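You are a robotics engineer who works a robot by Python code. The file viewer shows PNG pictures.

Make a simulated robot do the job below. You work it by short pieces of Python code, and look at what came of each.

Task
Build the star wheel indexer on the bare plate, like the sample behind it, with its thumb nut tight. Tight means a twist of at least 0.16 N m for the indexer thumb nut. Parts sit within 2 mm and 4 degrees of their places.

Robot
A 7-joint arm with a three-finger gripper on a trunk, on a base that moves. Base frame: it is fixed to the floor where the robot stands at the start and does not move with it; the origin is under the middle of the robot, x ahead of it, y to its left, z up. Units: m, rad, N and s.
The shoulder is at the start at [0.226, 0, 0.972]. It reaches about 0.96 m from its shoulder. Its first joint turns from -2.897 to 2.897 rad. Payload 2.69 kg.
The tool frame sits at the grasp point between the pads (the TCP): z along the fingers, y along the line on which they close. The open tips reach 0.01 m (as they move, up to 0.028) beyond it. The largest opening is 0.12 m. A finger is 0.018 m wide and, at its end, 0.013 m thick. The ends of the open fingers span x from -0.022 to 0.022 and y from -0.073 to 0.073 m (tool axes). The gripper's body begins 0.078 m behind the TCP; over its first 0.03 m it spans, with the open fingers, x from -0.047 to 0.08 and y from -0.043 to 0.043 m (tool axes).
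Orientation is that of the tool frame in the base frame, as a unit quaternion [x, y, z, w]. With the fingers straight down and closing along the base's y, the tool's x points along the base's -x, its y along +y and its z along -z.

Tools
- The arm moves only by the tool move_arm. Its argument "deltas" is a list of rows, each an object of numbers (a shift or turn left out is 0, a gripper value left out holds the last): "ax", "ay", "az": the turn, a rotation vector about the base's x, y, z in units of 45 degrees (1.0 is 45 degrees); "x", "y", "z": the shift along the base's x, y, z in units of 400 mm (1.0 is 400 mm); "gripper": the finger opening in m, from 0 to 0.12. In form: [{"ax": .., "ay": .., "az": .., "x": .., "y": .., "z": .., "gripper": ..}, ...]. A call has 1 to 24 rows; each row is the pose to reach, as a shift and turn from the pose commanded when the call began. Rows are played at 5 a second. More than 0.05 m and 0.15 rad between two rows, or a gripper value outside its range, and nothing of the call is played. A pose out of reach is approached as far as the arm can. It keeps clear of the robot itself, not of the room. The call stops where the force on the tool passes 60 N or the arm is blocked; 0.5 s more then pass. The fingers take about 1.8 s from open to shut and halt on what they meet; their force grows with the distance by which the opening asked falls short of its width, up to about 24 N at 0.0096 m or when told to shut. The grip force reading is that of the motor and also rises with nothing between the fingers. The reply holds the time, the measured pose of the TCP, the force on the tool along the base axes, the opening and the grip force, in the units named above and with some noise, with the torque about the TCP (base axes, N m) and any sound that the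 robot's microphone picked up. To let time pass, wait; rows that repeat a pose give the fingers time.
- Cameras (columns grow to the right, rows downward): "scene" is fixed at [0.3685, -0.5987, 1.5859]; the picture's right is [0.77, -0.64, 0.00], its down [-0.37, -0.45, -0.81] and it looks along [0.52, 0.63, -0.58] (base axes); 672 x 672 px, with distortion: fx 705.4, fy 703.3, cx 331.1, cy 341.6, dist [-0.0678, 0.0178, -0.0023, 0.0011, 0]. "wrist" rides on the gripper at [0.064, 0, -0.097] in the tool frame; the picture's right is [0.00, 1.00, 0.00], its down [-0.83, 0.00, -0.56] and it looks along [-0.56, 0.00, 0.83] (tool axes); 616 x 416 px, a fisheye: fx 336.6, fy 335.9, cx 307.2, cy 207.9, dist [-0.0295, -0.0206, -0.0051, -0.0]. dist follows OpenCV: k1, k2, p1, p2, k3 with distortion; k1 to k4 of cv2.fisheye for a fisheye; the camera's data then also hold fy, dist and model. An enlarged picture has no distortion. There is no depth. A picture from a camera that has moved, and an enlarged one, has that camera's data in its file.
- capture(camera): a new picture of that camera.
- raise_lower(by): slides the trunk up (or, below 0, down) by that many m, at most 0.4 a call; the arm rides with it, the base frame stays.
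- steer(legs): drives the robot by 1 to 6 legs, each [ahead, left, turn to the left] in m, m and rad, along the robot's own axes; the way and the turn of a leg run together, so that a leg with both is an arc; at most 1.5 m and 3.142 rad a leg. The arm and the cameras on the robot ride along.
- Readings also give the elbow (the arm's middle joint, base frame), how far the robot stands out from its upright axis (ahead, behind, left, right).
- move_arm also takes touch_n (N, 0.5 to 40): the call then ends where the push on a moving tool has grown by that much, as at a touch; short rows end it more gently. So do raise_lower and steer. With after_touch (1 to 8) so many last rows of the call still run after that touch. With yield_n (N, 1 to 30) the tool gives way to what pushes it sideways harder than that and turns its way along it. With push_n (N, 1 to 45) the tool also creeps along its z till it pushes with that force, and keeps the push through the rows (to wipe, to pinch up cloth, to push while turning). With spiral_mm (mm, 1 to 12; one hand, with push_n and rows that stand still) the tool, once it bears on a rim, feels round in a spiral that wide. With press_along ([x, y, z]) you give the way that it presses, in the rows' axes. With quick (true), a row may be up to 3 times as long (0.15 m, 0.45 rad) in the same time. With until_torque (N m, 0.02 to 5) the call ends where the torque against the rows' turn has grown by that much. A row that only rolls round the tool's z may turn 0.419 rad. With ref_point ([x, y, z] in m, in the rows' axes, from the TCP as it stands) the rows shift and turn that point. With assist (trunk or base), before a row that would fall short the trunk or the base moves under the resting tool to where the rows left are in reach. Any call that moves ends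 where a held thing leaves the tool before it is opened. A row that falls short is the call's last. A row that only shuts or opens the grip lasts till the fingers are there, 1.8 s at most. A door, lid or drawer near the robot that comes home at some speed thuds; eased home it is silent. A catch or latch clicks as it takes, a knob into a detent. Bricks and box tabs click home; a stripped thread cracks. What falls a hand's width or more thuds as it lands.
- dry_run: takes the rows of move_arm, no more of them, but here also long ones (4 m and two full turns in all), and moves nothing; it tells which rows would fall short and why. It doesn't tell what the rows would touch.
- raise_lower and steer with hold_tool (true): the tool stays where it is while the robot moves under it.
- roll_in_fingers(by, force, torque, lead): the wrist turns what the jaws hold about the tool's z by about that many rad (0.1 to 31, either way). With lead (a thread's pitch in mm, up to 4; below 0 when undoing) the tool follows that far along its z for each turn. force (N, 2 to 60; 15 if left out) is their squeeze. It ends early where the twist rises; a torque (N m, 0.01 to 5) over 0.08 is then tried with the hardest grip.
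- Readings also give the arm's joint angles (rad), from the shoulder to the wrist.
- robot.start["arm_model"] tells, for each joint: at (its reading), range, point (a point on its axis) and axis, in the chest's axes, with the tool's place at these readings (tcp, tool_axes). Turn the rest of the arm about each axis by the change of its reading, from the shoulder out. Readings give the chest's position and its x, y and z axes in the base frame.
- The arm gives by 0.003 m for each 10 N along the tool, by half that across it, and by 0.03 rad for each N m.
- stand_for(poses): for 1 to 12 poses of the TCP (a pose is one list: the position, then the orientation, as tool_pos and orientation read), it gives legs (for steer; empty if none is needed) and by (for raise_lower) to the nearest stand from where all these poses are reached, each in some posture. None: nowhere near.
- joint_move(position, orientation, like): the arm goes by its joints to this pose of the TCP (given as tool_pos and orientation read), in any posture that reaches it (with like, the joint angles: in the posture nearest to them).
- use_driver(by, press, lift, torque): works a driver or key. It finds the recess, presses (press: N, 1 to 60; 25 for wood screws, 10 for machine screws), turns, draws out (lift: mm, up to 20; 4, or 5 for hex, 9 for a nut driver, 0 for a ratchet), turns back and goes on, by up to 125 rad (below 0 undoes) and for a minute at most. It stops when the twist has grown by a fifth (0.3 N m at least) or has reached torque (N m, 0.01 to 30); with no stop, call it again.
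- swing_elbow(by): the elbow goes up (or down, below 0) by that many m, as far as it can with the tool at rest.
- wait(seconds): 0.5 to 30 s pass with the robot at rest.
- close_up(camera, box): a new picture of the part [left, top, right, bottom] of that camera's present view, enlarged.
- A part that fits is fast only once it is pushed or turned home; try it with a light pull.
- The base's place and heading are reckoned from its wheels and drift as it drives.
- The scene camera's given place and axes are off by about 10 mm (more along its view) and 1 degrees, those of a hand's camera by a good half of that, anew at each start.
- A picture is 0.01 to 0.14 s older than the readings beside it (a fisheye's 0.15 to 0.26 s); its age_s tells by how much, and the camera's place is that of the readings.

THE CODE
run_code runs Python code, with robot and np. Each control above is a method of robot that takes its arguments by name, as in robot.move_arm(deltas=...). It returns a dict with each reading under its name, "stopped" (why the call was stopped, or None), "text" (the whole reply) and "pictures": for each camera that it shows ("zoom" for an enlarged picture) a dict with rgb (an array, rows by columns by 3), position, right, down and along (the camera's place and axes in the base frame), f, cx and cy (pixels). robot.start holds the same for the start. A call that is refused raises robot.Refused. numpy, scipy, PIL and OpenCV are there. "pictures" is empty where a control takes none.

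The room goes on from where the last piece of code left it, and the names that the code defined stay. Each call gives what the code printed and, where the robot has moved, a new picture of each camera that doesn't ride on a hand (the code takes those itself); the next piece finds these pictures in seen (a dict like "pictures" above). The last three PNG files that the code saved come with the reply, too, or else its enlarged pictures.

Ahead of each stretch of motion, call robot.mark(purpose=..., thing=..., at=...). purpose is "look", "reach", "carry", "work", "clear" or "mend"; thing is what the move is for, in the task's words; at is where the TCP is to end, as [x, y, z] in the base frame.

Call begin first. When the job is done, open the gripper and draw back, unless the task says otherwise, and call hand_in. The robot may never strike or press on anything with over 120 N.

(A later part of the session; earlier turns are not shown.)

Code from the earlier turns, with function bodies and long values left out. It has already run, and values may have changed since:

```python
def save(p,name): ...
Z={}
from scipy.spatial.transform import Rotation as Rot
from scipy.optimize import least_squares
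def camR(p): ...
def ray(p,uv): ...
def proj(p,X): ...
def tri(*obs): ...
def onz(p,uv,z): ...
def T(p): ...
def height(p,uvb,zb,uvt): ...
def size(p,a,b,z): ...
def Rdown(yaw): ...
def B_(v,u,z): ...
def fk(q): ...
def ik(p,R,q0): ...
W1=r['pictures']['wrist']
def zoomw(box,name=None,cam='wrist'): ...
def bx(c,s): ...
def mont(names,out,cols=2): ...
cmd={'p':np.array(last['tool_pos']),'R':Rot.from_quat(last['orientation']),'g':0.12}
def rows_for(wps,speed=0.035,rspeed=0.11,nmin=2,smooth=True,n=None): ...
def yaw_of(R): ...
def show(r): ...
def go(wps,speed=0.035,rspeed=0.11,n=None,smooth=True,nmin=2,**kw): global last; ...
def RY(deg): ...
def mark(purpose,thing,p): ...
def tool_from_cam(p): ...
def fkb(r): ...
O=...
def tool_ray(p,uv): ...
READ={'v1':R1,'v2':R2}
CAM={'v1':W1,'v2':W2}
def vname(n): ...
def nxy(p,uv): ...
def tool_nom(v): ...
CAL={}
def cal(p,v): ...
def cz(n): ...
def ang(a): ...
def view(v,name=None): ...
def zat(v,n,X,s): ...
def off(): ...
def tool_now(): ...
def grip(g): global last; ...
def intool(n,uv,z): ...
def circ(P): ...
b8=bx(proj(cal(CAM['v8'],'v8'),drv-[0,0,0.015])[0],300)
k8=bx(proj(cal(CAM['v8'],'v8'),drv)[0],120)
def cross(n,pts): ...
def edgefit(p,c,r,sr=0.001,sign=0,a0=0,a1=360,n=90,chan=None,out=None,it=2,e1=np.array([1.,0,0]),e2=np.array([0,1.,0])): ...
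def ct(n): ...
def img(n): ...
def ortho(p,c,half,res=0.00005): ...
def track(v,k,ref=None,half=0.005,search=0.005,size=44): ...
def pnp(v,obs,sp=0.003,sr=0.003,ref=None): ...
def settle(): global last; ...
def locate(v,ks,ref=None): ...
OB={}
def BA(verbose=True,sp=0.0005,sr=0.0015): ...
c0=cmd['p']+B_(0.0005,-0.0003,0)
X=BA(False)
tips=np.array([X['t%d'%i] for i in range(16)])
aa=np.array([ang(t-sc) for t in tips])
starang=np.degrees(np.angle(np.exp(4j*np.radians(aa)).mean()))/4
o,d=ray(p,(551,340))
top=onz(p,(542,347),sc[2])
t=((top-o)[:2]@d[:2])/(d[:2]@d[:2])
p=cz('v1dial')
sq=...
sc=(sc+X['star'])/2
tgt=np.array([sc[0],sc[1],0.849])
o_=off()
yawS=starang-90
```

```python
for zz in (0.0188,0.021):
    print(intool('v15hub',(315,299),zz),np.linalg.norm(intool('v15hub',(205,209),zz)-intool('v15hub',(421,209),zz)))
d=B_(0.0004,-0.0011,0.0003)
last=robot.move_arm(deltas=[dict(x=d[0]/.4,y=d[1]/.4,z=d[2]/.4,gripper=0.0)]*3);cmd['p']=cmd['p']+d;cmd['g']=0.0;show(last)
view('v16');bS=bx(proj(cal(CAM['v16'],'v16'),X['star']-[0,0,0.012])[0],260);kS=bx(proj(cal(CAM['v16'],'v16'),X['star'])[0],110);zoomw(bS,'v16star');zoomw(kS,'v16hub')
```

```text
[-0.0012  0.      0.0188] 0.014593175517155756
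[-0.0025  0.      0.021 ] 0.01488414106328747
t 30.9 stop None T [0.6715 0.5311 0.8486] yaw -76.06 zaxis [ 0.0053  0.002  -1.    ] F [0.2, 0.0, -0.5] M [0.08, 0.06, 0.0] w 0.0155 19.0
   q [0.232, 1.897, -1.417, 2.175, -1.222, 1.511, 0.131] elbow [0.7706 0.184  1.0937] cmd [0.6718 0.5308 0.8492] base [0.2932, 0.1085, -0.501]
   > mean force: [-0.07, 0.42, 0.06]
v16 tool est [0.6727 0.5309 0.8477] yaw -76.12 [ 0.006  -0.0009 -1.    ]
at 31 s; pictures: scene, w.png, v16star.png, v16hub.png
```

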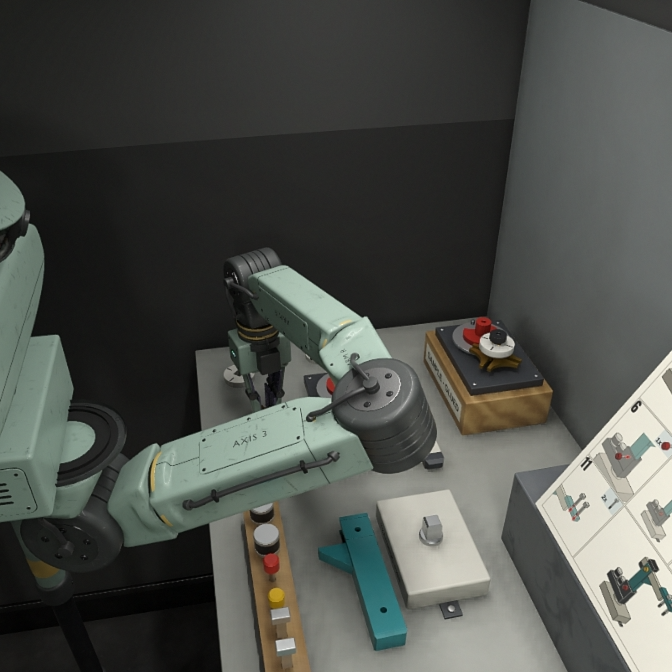

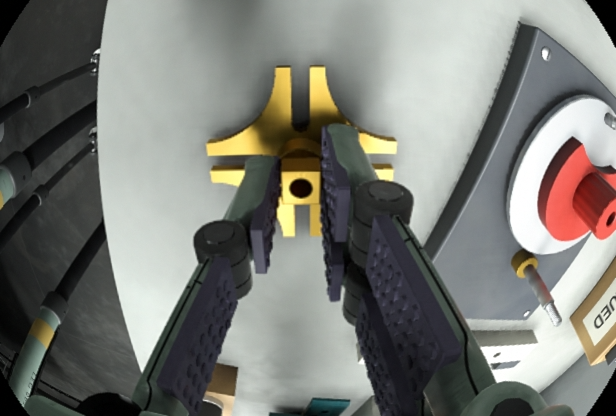

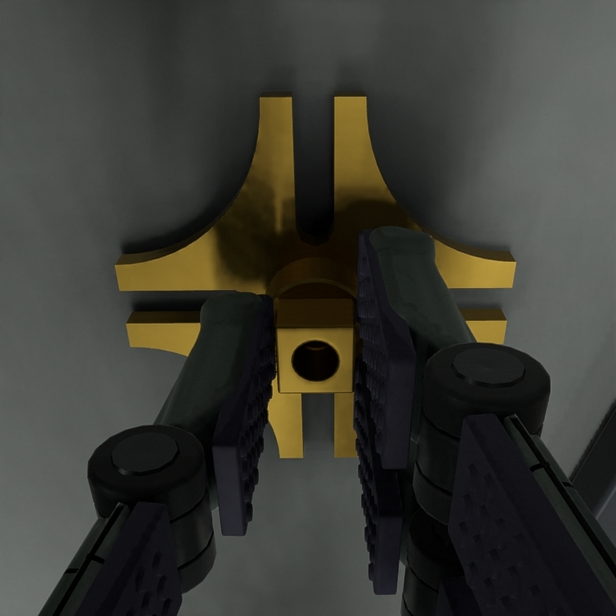

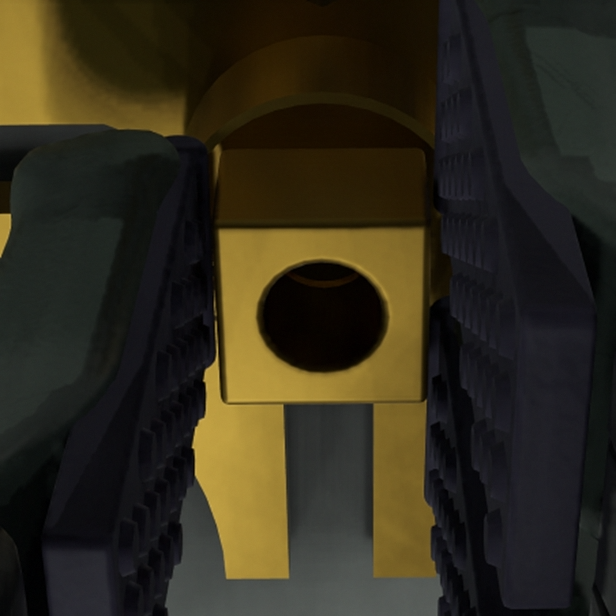

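```python
tgt=np.array([X['p2'][0],X['p2'][1],0.9265])+B_(0,-0.0005,0)
mark('carry','star wheel',[tgt[0],tgt[1],0.874])
r=go([(cmd['p']+B_(0.002,0,0.02),None,None),(B_(0.70,0.527,0.91),RY(-68),None),(B_(0.765,0.517,0.935),RY(-52),None),(tgt,RY(-45.5),None)],speed=0.016,rspeed=0.08)
if not r['stopped']: settle()
view('v17');zoomw(bS,'v17star');zoomw(kS,'v17hub')
```

```text
t 34.2 stop None T [0.8141 0.5087 0.9264] yaw -45.58 zaxis [ 0.0036 -0.0026 -1.    ] F [-0.1, -0.6, -1.6] M [0.01, -0.05, 0.0] w 0.0155 23.8
   q [0.3, 1.838, -1.292, 1.789, -1.248, 1.775, -0.799] elbow [0.7718 0.1561 1.0774] cmd [0.815  0.5091 0.9265] base [0.2932, 0.1085, -0.501]
t 34.7 stop None T [0.814  0.5087 0.9265] yaw -45.58 zaxis [ 0.0036 -0.0026 -1.    ] F [0.0, 0.8, -2.1] M [0.01, 0.03, -0.01] w 0.0155 24.2
   q [0.3, 1.838, -1.292, 1.789, -1.248, 1.775, -0.799] elbow [0.7718 0.1561 1.0774] cmd [0.815  0.5091 0.9265] base [0.2932, 0.1085, -0.501]
   > mean force: [-0.15, -0.2, -2.37]
v17 tool est [0.8151 0.5076 0.9258] yaw -45.63 [ 0.0047 -0.0011 -1.    ]
at 35 s; pictures: scene, w.png, v17star.png, v17hub.png
```

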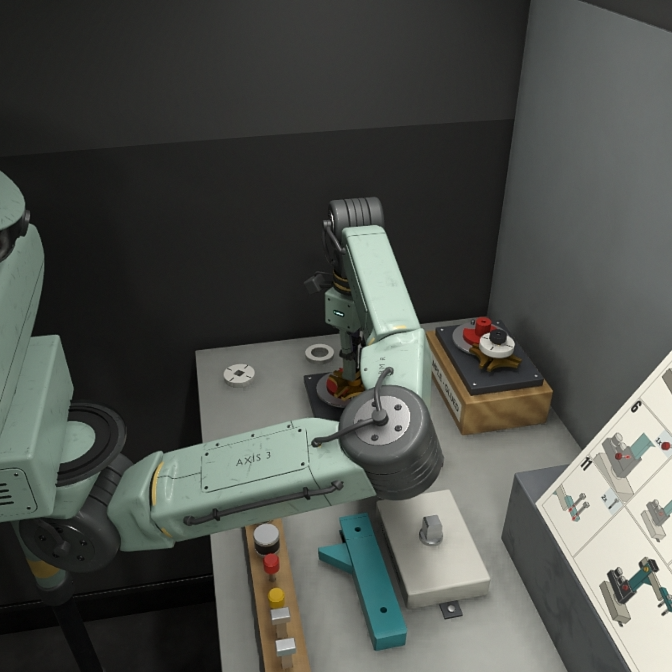

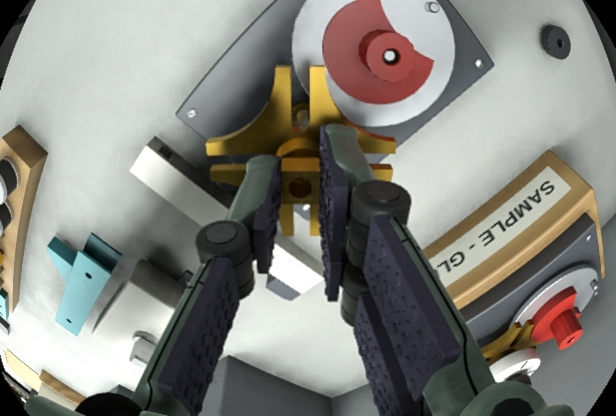

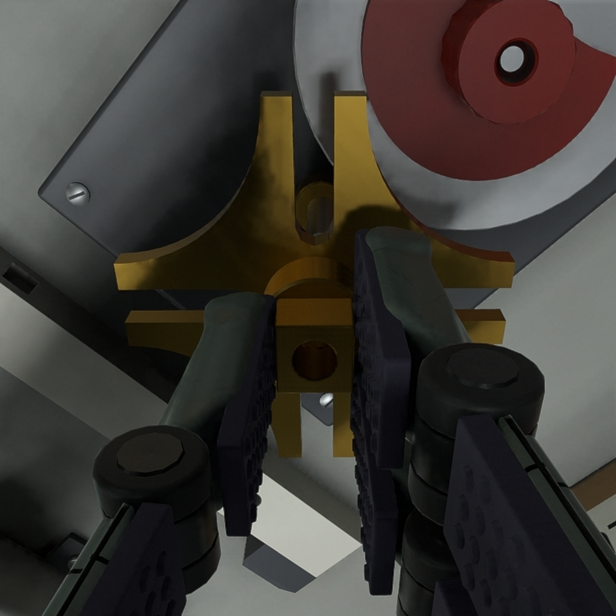

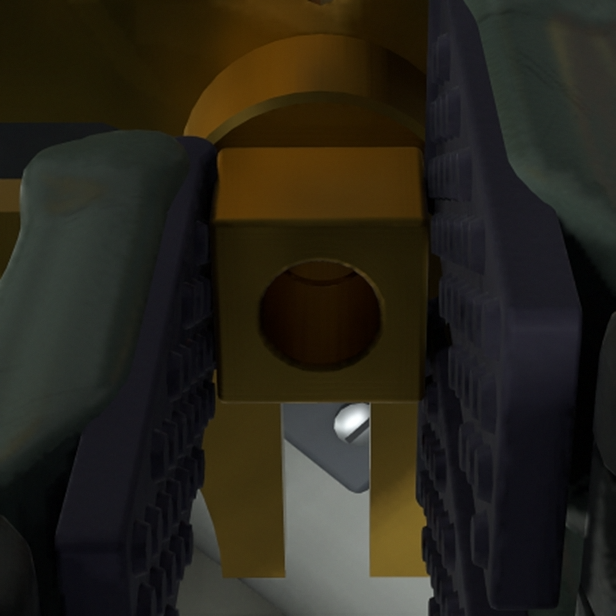

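```python
ob={};ims=[]
def scr(v,k_):
    zat(v,k_,X[k_],44);n=v+k_;im=img(n)
    rr={'p1':0.0025,'p2':0.0018}.get(k_,0.0042)
    c,r_,m=edgefit(cz(n),X[k_],rr,0.002,sign=-1,it=4,out=None);c,r_,m=edgefit(cz(n),c,r_,0.0006,sign=-1,it=1,out=im);print(k_,T(c-X[k_]),round(r_,5),m)
    return (n,tuple(proj(cz(n),c)[0])),im
for k_ in ('sNR','sFL','p1'):
    ob[k_],im=scr('v17',k_);ims.append(im)
zat('v17','nut',X['nut'],50);zat('v17','lab',(X['lab3']+X['lab4'])/2,60);zat('v17','drv',X['c1'],170)
mont(ims+['v17nut'],'m1');mont(['v17lab','v17drv'],'m2')
zoomw([250,50,350,150],'v17a');zoomw([195,120,275,200],'v17b');zoomw([335,120,415,200],'v17c');mont(['v17a','v17b','v17c','v17hub'],'m3')
```

```text
sNR [0. 0. 0.] 0.00344 73
sFL [-0.0002 -0.0007  0.    ] 0.00345 70
p1 [-0.0002 -0.0004  0.    ] 0.00251 90
at 35 s; pictures: v17b.png, v17c.png, m3.png
```

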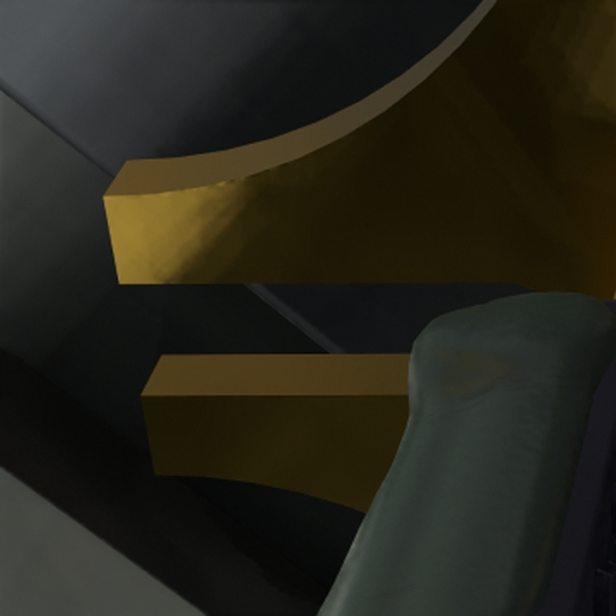

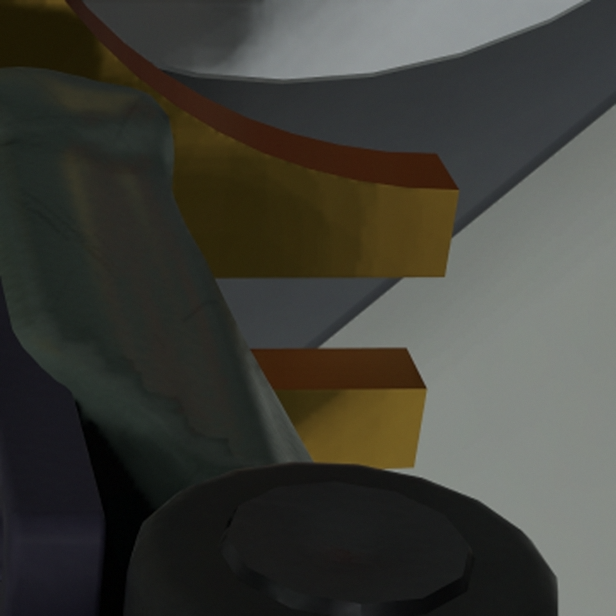

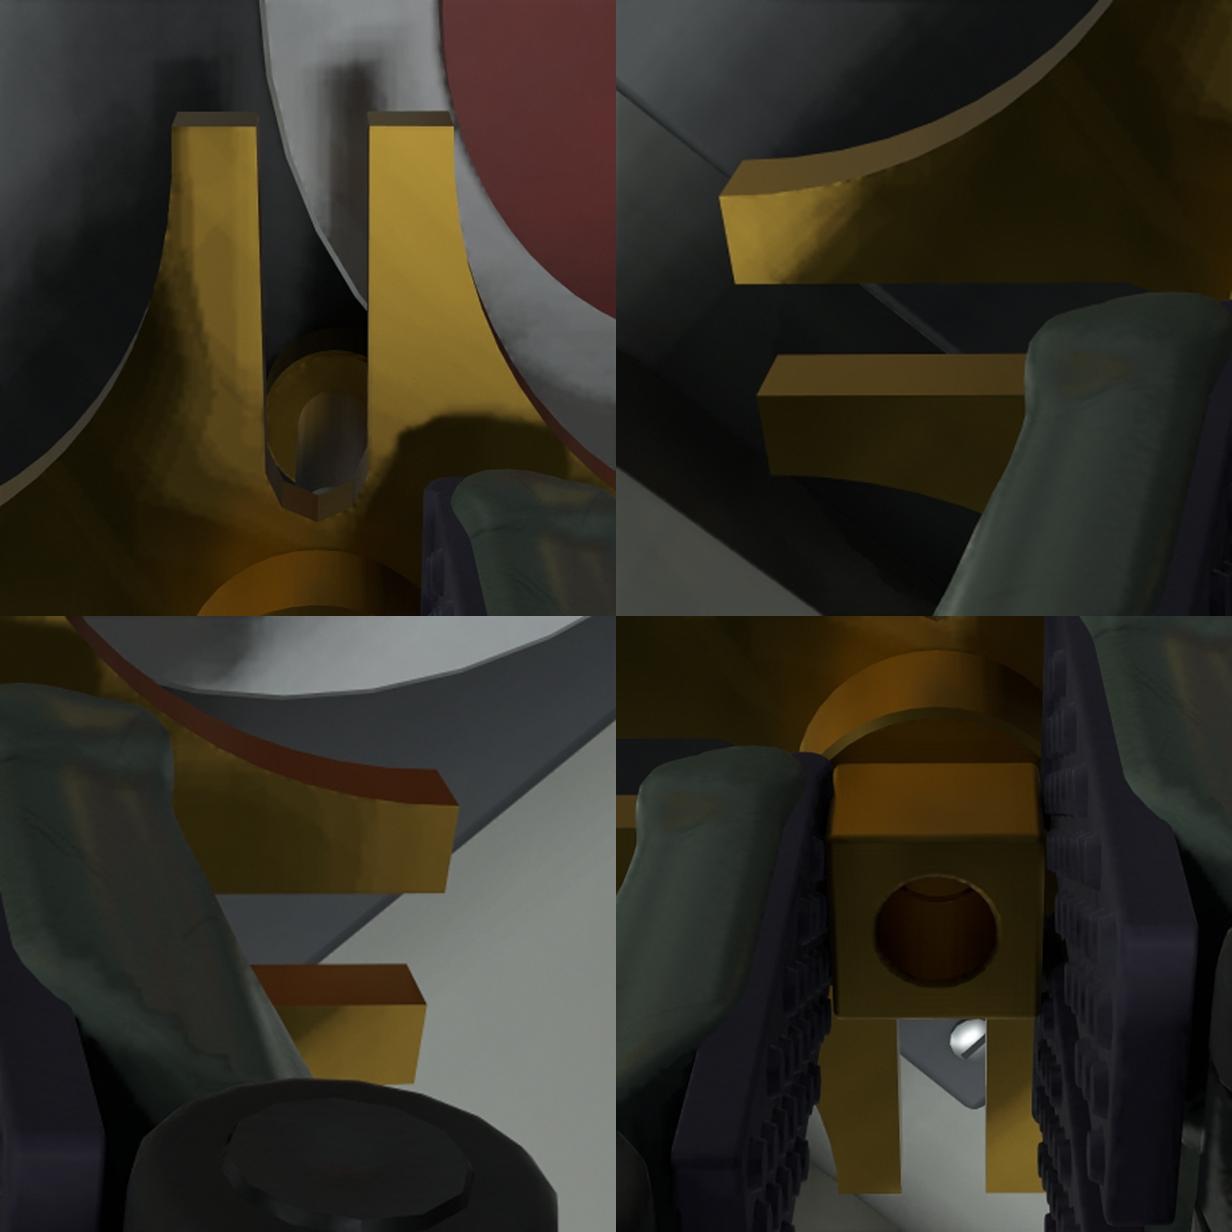

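View /workdir/runs/start0/m1.png

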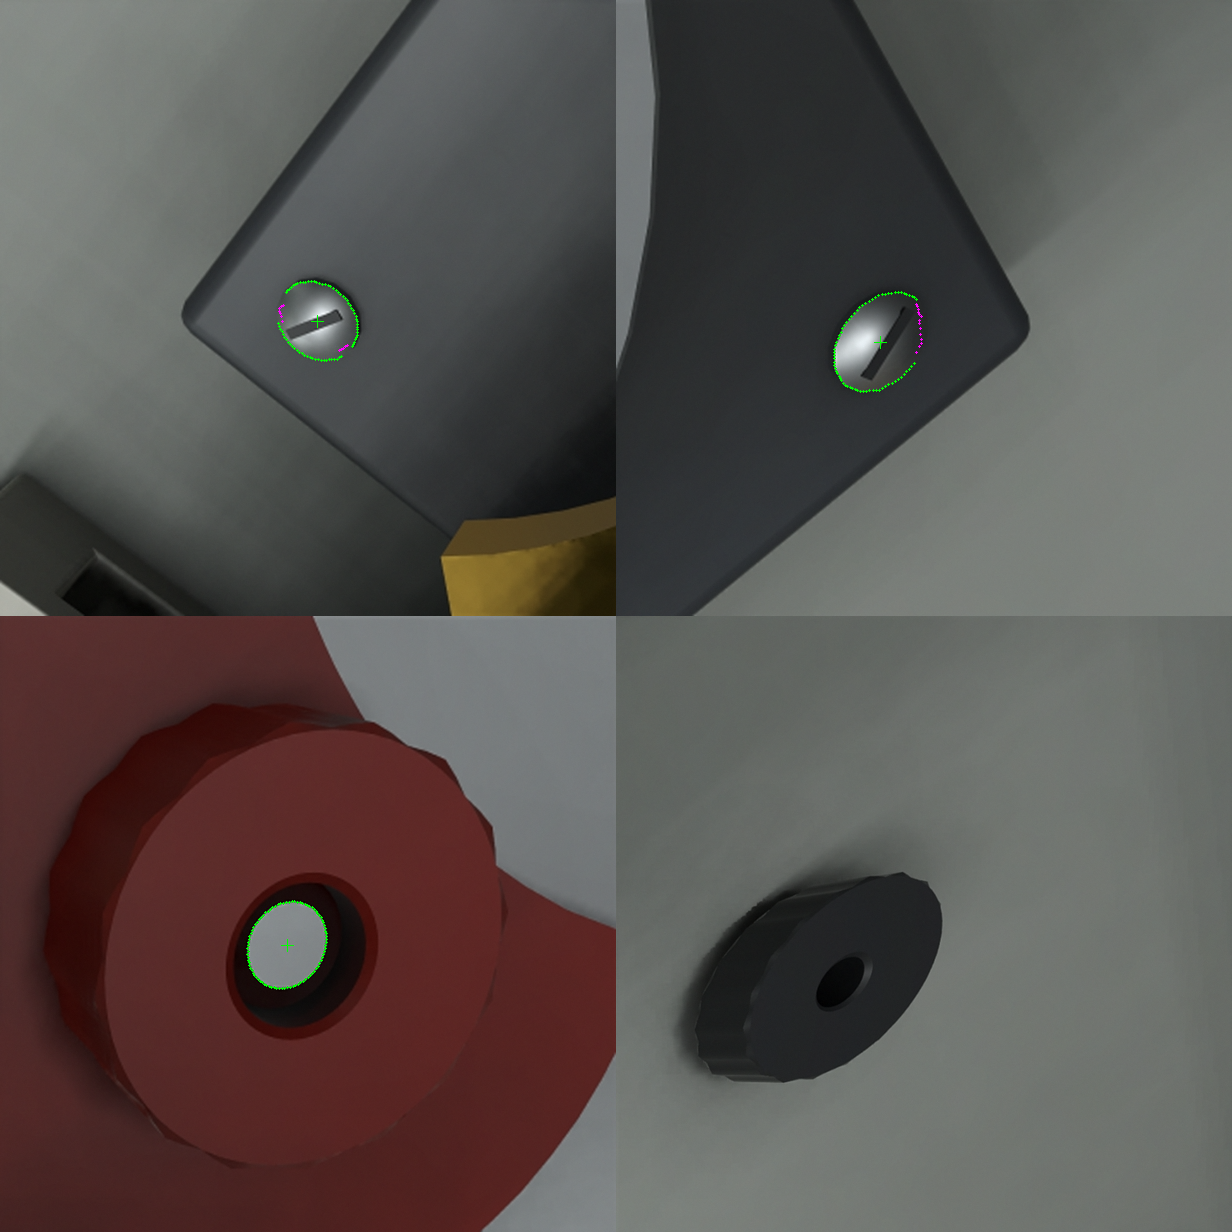

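View /workdir/runs/start0/m2.png

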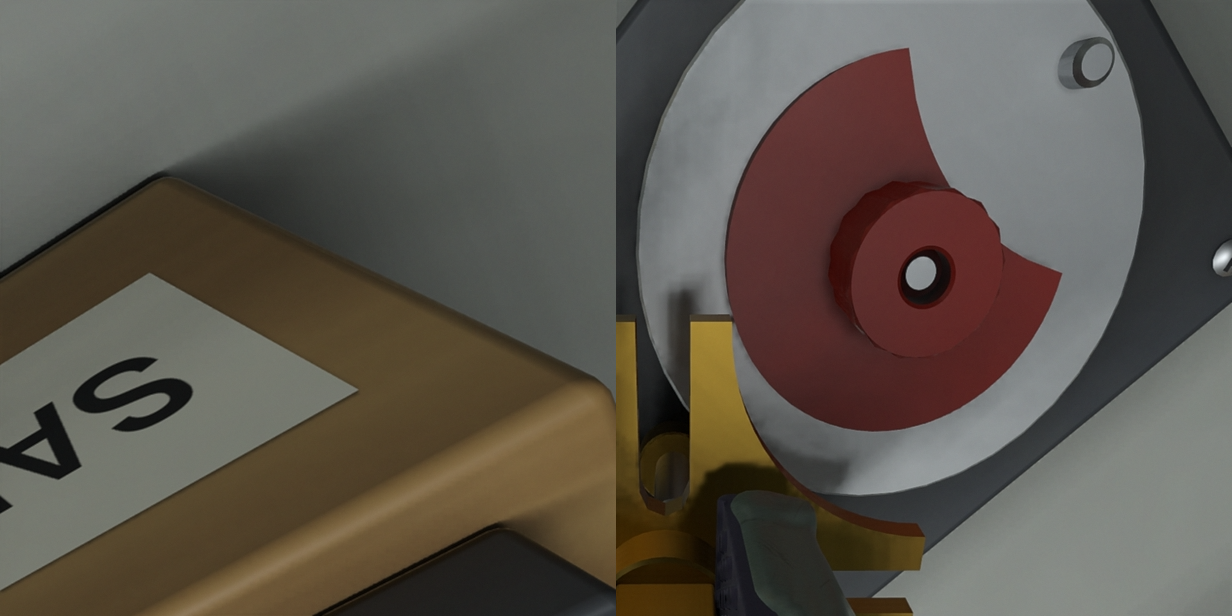

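```python
ob['nut']=('v17nut',(228.5,367));ob['lab3']=('v17lab',(150,272.5));ob['lab4']=('v17lab',(358.5,390.5))
for k_,o in ob.items():O[k_].append(o)
X=BA();tp,Rr=CAL['tp']['v17']
a_,b_,L_=0.00388,0.0099,0.04243
pts=[('v17a',(173,126.5),(L_,-b_,-.006)),('v17a',(256,126.5),(L_,-a_,-.006)),('v17a',(370,126),(L_,a_,-.006)),('v17a',(453,126),(L_,b_,-.006)),
('v17b',(103.5,197),(b_,-L_,-.006)),('v17b',(119,284),(a_,-L_,-.006)),('v17b',(141,396),(-a_,-L_,-.006)),('v17b',(155,475),(-b_,-L_,-.006)),
('v17c',(458.5,189.5),(b_,L_,-.006)),('v17c',(444.5,276.5),(a_,L_,-.006)),('v17c',(426.5,388),(-a_,L_,-.006)),('v17c',(413.5,467),(-b_,L_,-.006)),
('v17hub',(223,577),(-L_,-b_,-.006)),('v17hub',(285,577),(-L_,-a_,-.006)),('v17hub',(370,576.5),(-L_,a_,-.006)),('v17hub',(321,317),(0,0,-.030))]
def objfit(pts,z0):
    def res(x):
        R=Rot.from_rotvec(x[3:]);return np.concatenate([proj(ct(n),x[:3]+R.apply(m))[0]-uv for n,uv,m in pts])
    s=least_squares(res,[0,0,z0,0,0,0],x_scale=1e-3,loss='soft_l1');print('in tool',s.x[:3],np.degrees(s.x[3:]),'res',np.abs(s.fun).max().round(1));return s.x[:3],Rot.from_rotvec(s.x[3:])
hs,Rs=objfit(pts,0.049)
Rw=Rot.from_matrix(Rr)*Rs;print('star yaw',yaw_of(Rw),'axis',T(Rw.as_matrix()[:,2]),'to go',T(X['p2']-(tp+Rr@hs)),'want yaw',ang(X['p1']-X['p2'])-135)
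p=cz('v17drv');print('pin dir',ang(onz(p,(481,61),0.8312)-X['p1']),ang(onz(p,(446,273),0.832)-onz(p,(293,48),0.832))+90)
```

```text
cost 26.2 dR deg [ 0.1426  0.173  -0.0608] +- [0.1025 0.0993 0.0819] dt [0.0003 0.0021 0.0055] +- [0.0004 0.0003 0.0009] fs 1.0011
v1 pose corr mm/mrad [-0.  -0.4 -0.1] [ 0.9  0.3 -2. ]
v2 pose corr mm/mrad [ 0.2 -0.1  0. ] [ 0.2  0.2 -1. ]
v3 pose corr mm/mrad [ 0.   0.2 -0.4] [ 0.7 -0.4  1.2]
v10 pose corr mm/mrad [ 3.8 -1.7  0.1] [2.5 1.7 9.8]
v12 pose corr mm/mrad [-0.4  0.1 -0.4] [-0.2  1.4  0.6]
v13 pose corr mm/mrad [ 0.5 -0.2  0.1] [-0.2 -1.  -1.1]
v17 pose corr mm/mrad [-0.1  0.3  0.5] [ 0.1 -0.1  0.8]
p1 [0.8149 0.5696 0.8526]; p2 [0.8148 0.5096 0.8693]; c1 [0.8149 0.5696 0.818 ]; c2 [0.8148 0.5096 0.8244]; nut [0.8982 0.6952 0.8144]; drv [1.0647 0.3237 0.8357]; pin [1.0255 0.3393 0.8111]; dA [1.0366 0.3093 0.8118]; dB [1.0543 0.3542 0.8118]; lab1 [0.9795 0.4492 0.8165]; lab2 [0.9795 0.4492 0.8524]; snut [1.0539 0.5088 0.9415]; ring [0.7951 0.7009 0.8082]; sNR [0.7617 0.4596 0.8152]; sNL [0.762  0.6196 0.8153]; sFR [0.8677 0.4594 0.8152]; sFL [0.868  0.6194 0.8153]; lab3 [0.9795 0.6291 0.8165]; lab4 [0.9795 0.6291 0.8524]; star [0.6721 0.5308 0.8286]; 
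big: [('dA', 'v2driver', array([-0.2, -2.4]))]
in tool [-0.0007 -0.0002  0.0496] [ 0.4215  0.1667 -0.2114] res 2.1
star yaw -45.380328338310754 axis [-0.0025 -0.0041 -1.    ] to go [-0.0007  0.0024 -0.0074] want yaw -45.04769205932077
pin dir 89.00933543644724 89.49809442263036
at 35 s; pictures: none, as the robot has not moved
```

```python
Rwant=RY(ang(X['p1']-X['p2'])-135);dR=Rwant*Rw.inv()
d=X['p2']-(tp+dR.apply(Rr@hs));d[2]=0;print(T(d),np.degrees(dR.as_rotvec()))
c0=cmd['p']+d;Rn=dR*cmd['R']
r=go([(c0+[0,0,-0.004],Rn,None),(c0+[0,0,-0.055],None,None)],speed=0.004,touch_n=6)
print(T(tool_now()[0]),'expected z',0.8244+hs[2])
view('v18');zoomw(bS,'v18star');zoomw(kS,'v18hub')
```

```text
[-0.0008  0.0022  0.    ] [ 0.1386 -0.2348  0.3325]
t 38.6 stop stopped in row 16: the force on the tool changed by as much as was asked; the commanded pose now lies on the row's line, as far along as the tool got T [0.8149 0.5102 0.8742] yaw -45.58 zaxis [ 0.0088  0.0047 -1.    ] F [-0.5, 0.0, -0.4] M [-0.01, 0.01, 0.0] w 0.0155 24.2
   q [0.312, 1.773, -1.367, 1.857, -1.323, 1.698, -0.778] elbow [0.7774 0.1523 1.0515] cmd [0.8149 0.5102 0.8742] base [0.2932, 0.1085, -0.501]
   > stopped in row 16: the force on the tool changed by as much as was asked; the commanded pose now lies on the row's line, as far along as the tool got
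[0.8138 0.51   0.8737] expected z 0.8739920198470258
v18 tool est [0.8138 0.51   0.8737] yaw -45.54 [ 0.0057  0.0066 -1.    ]
at 39 s; pictures: scene, w.png, v18star.png, v18hub.png
```

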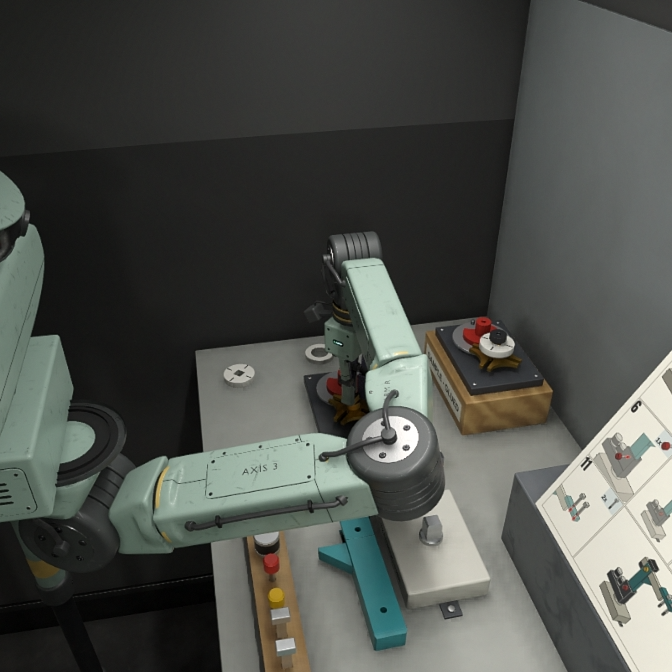

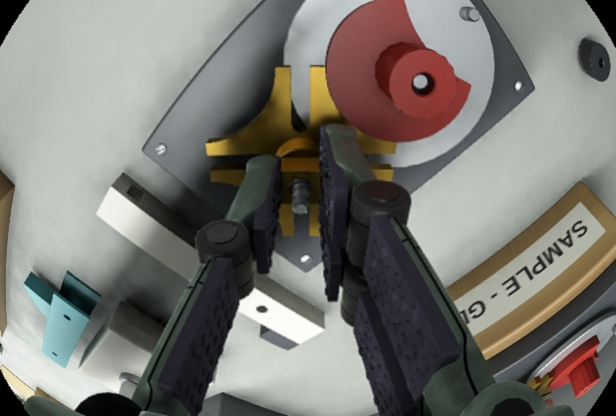

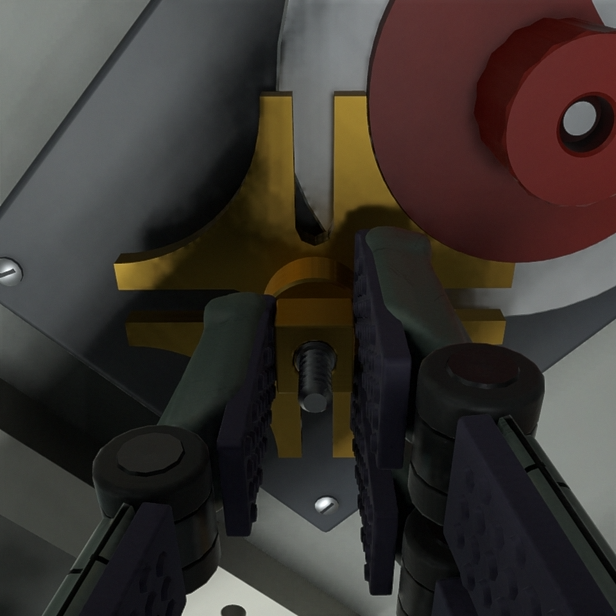

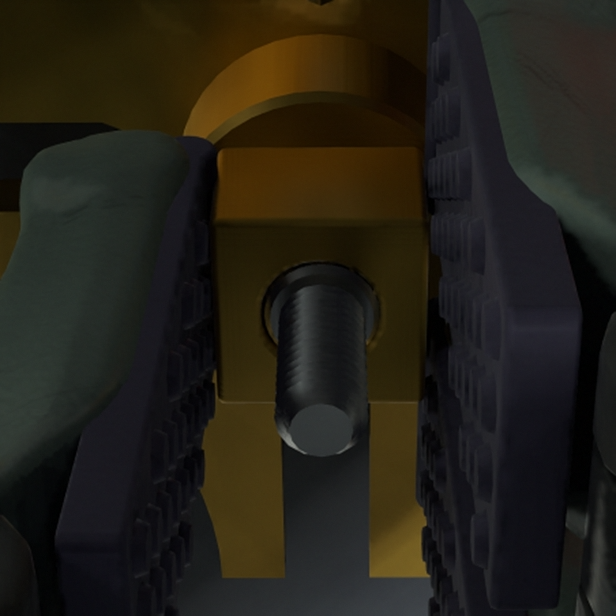

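```python
bo=np.array([0.4035,0.0493,0])-0.1253*np.array([0.8766,-0.4813,0]);lv=np.array([0.4813,0.8766,0])
for v in ('v1','v10','v13','v15','v17','v18'):
    r_=READ[v];print(v,round(yaw_of(Rot.from_quat(r_['orientation'])),1),r_['gripper_width'],'left of TCP',round(r_['stands out'][2]-(np.array(r_['tool_pos'])-bo)@lv,3))
for v in ('v3','v6'):
    r_=READ[v];print(v,'ahead of TCP',round(r_['stands out'][0]-(np.array(r_['tool_pos'])-bo)@np.array([0.8766,-0.4813,0]),3))
w=cal(W1,'v1');print('table edge',T(onz(w,(451,105),0.7987)),T(onz(w,(382,379),0.7987)),'skirting',T(onz(w,(361,10),0)),T(onz(w,(364,20),0.08)))
p=cz('v1dial');im=img('v1dial')
for zz in (0.8095,0.8107):
    sq=[onz(p,uv,zz) for uv in [(305,265),(373,323),(301,389),(234,331)]];c,rr,m=edgefit(p,np.mean(sq,0),0.0275,0.0015,sign=-1,out=im);print(T(np.mean(sq,0)),T(c),rr,m)
tk=[onz(p,uv,0.8107) for uv in [(182,223),(432,209.5),(418,427),(183,439)]];print(ang(tk[2]-tk[0]),ang(tk[3]-tk[1]))
o,d=ray(p,(294,358));top=onz(p,(301,389),0.8107);t=((top-o)[:2]@d[:2])/(d[:2]@d[:2]);print('thick',0.8107-(o+t*d)[2])
print(height(Z['left'],(233,286),0.80,(231,251)))
```

```text
v1 -0.6 0.1201 left of TCP -0.069
v10 -77.3 0.0254 left of TCP 0.086
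v13 -77.8 0.0254 left of TCP 0.086
v15 -76.1 0.0274 left of TCP 0.088
v17 -45.6 0.0155 left of TCP 0.068
v18 -45.6 0.0155 left of TCP 0.067
v3 ahead of TCP 0.05
v6 ahead of TCP 0.052
table edge [0.5652 0.7667 0.7987] [1.1568 0.7684 0.7987] skirting [0.4575 0.787  0.    ] [0.4914 0.7842 0.08  ]
[0.6411 0.6642 0.8095] [0.6409 0.664  0.8095] 0.027873433297645838 90
[0.6405 0.664  0.8107] [0.6403 0.6638 0.8107] 0.027771650029899217 90
47.75556330567878 -42.28351951836087
thick 0.010564394275580202
(array([0.8542, 0.239 , 0.8   ]), np.float64(0.8117530242078832), np.float64(0.0003697385132869925))
at 39 s; pictures: none, as the robot has not moved
```

```python
mark('clear','star wheel',cmd['p']+[0,0,0.035])
grip(0.028)
dial=B_(0.6406,0.664,0.8105);tgt=np.array([dial[0],dial[1],0.8318])
mark('reach','white dial',tgt)
r=go([(cmd['p']+[0,0,0.03],None,0.036),(B_(0.785,0.535,0.915),RY(-50),0.055),(B_(0.68,0.63,0.895),RY(-60),0.074),(tgt+[0,0,0.022],RY(-62),None),(tgt,None,0.072)],speed=0.025)
view('v19');zat('v19','dial',dial,240)
```

```text
t 39.4 stop None T [0.8149 0.5101 0.8742] yaw -45.58 zaxis [ 0.0088  0.0047 -1.    ] F [-0.2, 0.0, 0.5] M [0.02, -0.01, 0.0] w 0.0274 0.1
   q [0.312, 1.773, -1.367, 1.857, -1.323, 1.698, -0.778] elbow [0.7774 0.1523 1.0515] cmd [0.8149 0.5102 0.8742] base [0.2932, 0.1085, -0.501]
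   > mean force: [0.17, 0.15, -0.02]
t 42.6 stop None T [0.6399 0.6606 0.8329] yaw -61.76 zaxis [ 0.0006  0.0019 -1.    ] F [-0.2, -0.8, 0.1] M [-0.03, -0.04, -0.02] w 0.0724 0.0
   q [-0.178, 1.852, -1.531, 1.866, -1.292, 1.524, -0.033] elbow [0.7706 0.3227 1.073 ] cmd [0.6406 0.664  0.8318] base [0.2932, 0.1085, -0.501]
v19 tool est [0.6399 0.6622 0.8327] yaw -61.79 [ 0.0004  0.003  -1.    ]
at 43 s; pictures: scene, w.png, v19dial.png
```

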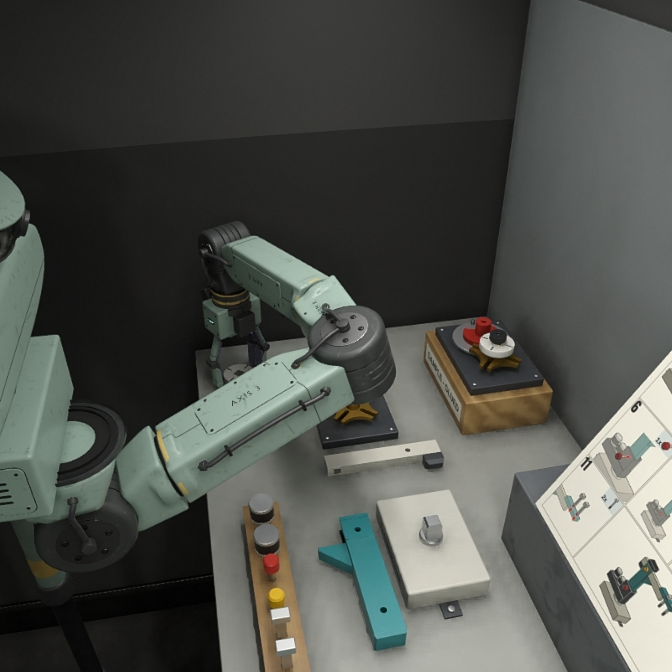

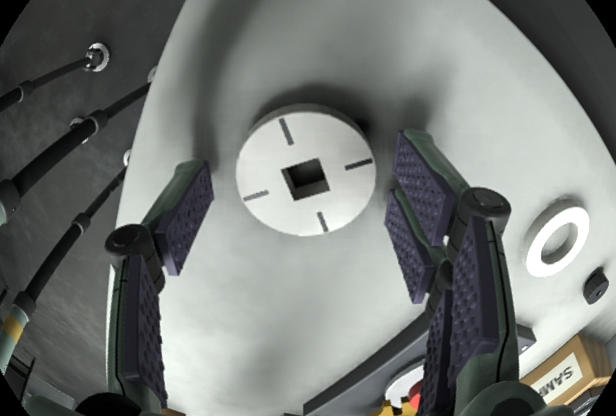

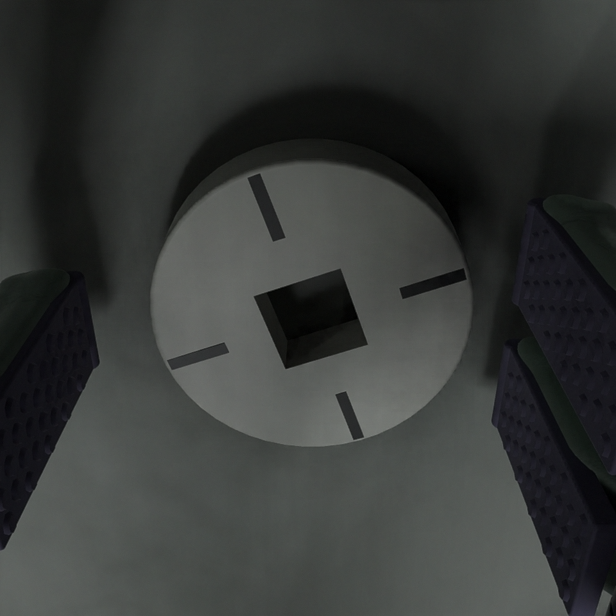

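```python
sq=np.array([intool('v19dial',uv,0.0222) for uv in [(254,297),(340.5,269),(367.5,344),(286.5,368.5)]]);print(sq.mean(0),np.linalg.norm(sq-np.roll(sq,1,0),axis=1),edgefit(ct('v19dial'),sq.mean(0),0.0278,0.0012,sign=-1))
d=tool_now()[1].apply(sq.mean(0)*[1,1,0]);d[2]=-0.0022;print(T(d));assert np.linalg.norm(d)<0.006
last=robot.move_arm(deltas=[dict(x=d[0]/.4,y=d[1]/.4,z=d[2]/.4,gripper=g_) for g_ in (0.066,0,0,0)]);cmd['p']=cmd['p']+d;cmd['g']=0.0;show(last)
view('v20');bD=bx(proj(cal(CAM['v20'],'v20'),dial)[0],180);zoomw(bD,'v20dial')
```

```text
[0.0015 0.0021 0.0222] [0.0151 0.0152 0.0151 0.015 ] (array([0.0016, 0.0019, 0.0222]), np.float64(0.02725003247481119), 90)
[ 0.0012  0.0023 -0.0022]
t 43.9 stop None T [0.6396 0.6651 0.8305] yaw -61.76 zaxis [-0.0013  0.0025 -1.    ] F [-0.3, -0.2, 1.0] M [-0.01, 0.01, -0.02] w 0.0557 23.7
   q [-0.187, 1.847, -1.538, 1.857, -1.295, 1.522, -0.037] elbow [0.7692 0.3288 1.0734] cmd [0.6418 0.6663 0.8296] base [0.2932, 0.1085, -0.501]
   > mean force: [0.04, -0.01, 0.16]
v20 tool est [0.6395 0.6651 0.8297] yaw -61.65 [-0.0023  0.001  -1.    ]
at 44 s; pictures: scene, w.png, v20dial.png
```

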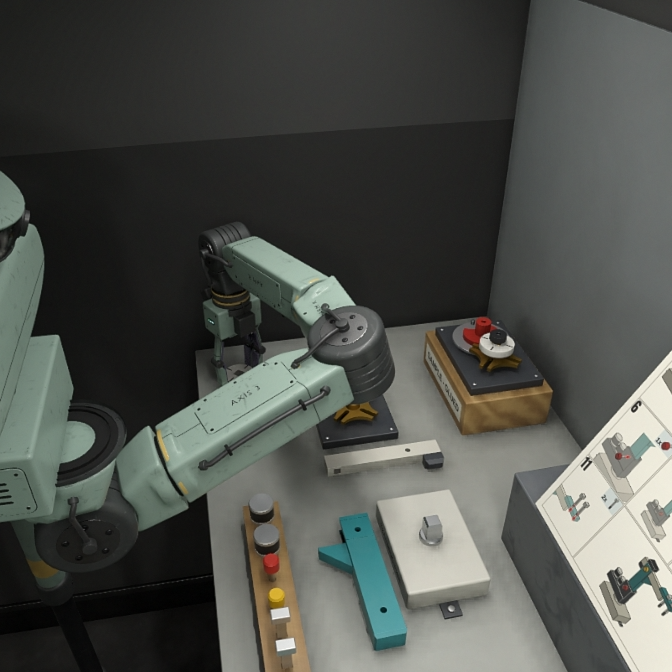

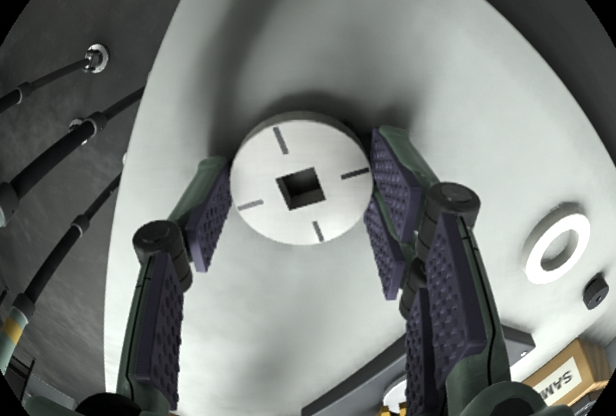

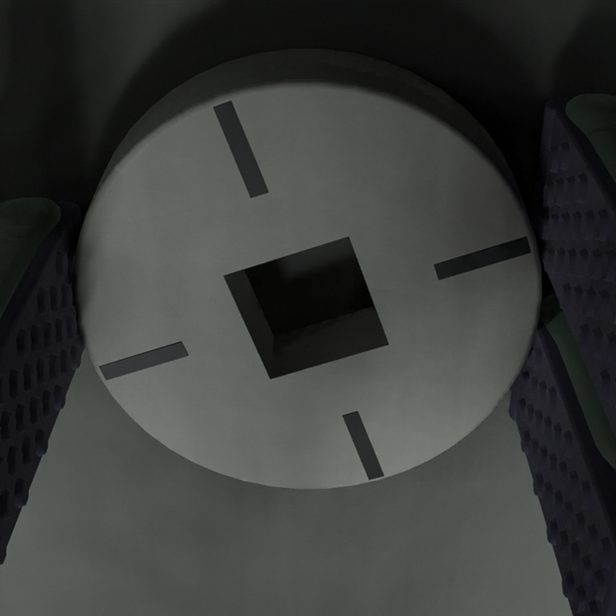

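```python
zd=0.0196
sq=np.array([intool('v20dial',uv,zd) for uv in [(223.5,276),(349,236.5),(388.5,344),(270.5,379.5)]]);print(sq.mean(0),np.linalg.norm(sq-np.roll(sq,1,0),axis=1),edgefit(ct('v20dial'),sq.mean(0),0.0278,0.0012,sign=-1))
tk=np.array([intool('v20dial',uv,zd) for uv in [(222,104),(528.5,244.5),(376.5,478),(102.5,373)]]);Rn=tool_now()[1]
a=(ang(Rn.apply(tk[2]-tk[0]))+ang(Rn.apply(tk[1]-tk[3]))-90)/2;yawL=yaw_of(Rn)+(-45.2-a);print(a,yawL)
Rt=RY(yawL);tgt=X['p2']-Rt.apply(sq.mean(0)*[1,1,0]);tgt[2]=0.8905;o_=B_(0.001,0.001,0)
mark('carry','white dial',[tgt[0],tgt[1],0.874])
r=go([(cmd['p']+B_(0.002,-0.002,0.022),None,None),(B_(0.68,0.63,0.893),None,None),(B_(0.77,0.548,0.917),Rt,None),(tgt+o_+[0,0,0.02],None,None),(tgt+o_+[0,0,0.012],None,None),(tgt+o_+[0,0,0.006],None,None),(tgt+o_,None,None)][:4]+[(tgt+o_+[0,0,0.015],None,None)],speed=0.02)
if not r['stopped']: settle()
view('v21');zoomw(bD,'v21dial');print(T(tgt))
```

```text
[-0.0013  0.0002  0.0196] [0.0155 0.0155 0.0154 0.0154] (array([-0.0011,  0.0001,  0.0196]), np.float64(0.027669557894922245), 71)
-42.36711494714442 -64.47813086779968
t 47.6 stop None T [0.8132 0.5126 0.9048] yaw -64.59 zaxis [-0.0006 -0.0019 -1.    ] F [-0.6, -0.3, -0.4] M [-0.01, 0.0, -0.02] w 0.0557 23.6
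   q [0.304, 1.861, -1.36, 1.81, -1.236, 1.7, -0.471] elbow [0.7687 0.159  1.0848] cmd [0.8151 0.5116 0.9055] base [0.2932, 0.1085, -0.501]
t 48.1 stop None T [0.8133 0.5126 0.9044] yaw -64.59 zaxis [-0.0006 -0.0019 -1.    ] F [-0.2, 0.2, -0.5] M [0.01, 0.02, -0.02] w 0.0557 23.7
   q [0.304, 1.861, -1.36, 1.81, -1.236, 1.7, -0.471] elbow [0.7687 0.159  1.0848] cmd [0.8151 0.5116 0.9055] base [0.2932, 0.1085, -0.501]
   > mean force: [0.27, 0.13, -0.67]
v21 tool est [0.8128 0.5123 0.9049] yaw -64.48 [-0.0005 -0.002  -1.    ]
[0.8141 0.5106 0.8905]
at 48 s; pictures: scene, w.png, v21dial.png
```

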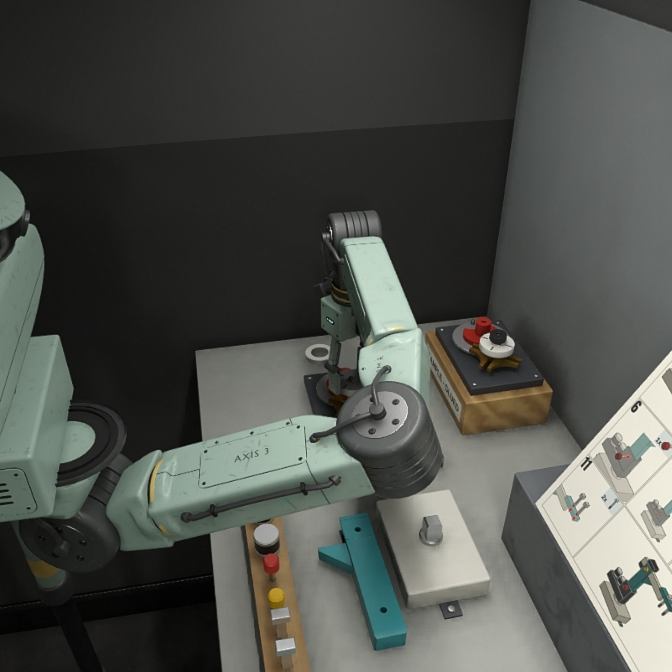

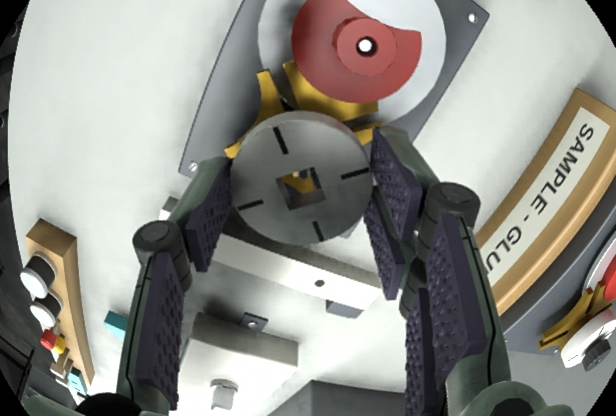

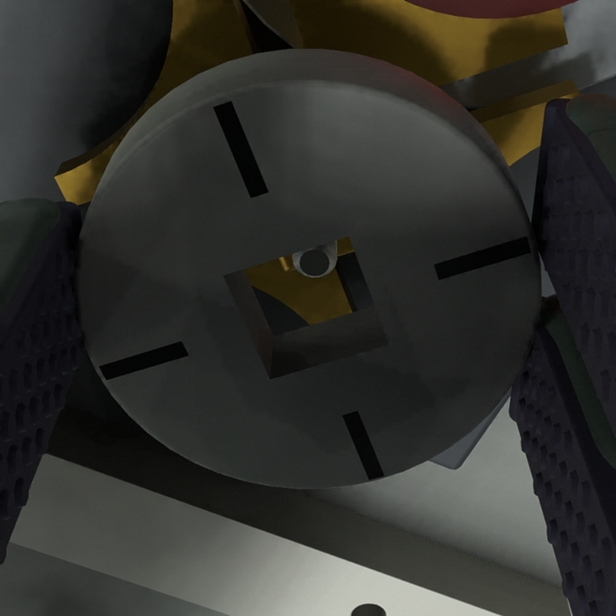

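```python
ob={};ims=[]
for k_ in ('sNR','sFL','p1'):
    ob[k_],im=scr('v21',k_);ims.append(im)
ob['p2']=('v21dial',(314.5,262.5))
zoomw([215,30,395,210],'v21star');mont(ims+['v21star'],'m1')
OB['v21']=ob;tp,Rr=pnp('v21',ob)
```

```text
sNR [ 0.0002 -0.0002  0.    ] 0.00347 60
sFL [ 0.0003 -0.      0.    ] 0.00347 71
p1 [ 0.0003 -0.      0.    ] 0.00252 90
v21 true tool [0.8126 0.5123 0.9047] yaw -64.47 [-0.0007 -0.0015 -1.    ] res px [ 0.2 -0.3 -0.1 -0.   0.  -0.2 -0.1  1.3]
at 48 s; pictures: v21p1.png, v21star.png, m1.png
```

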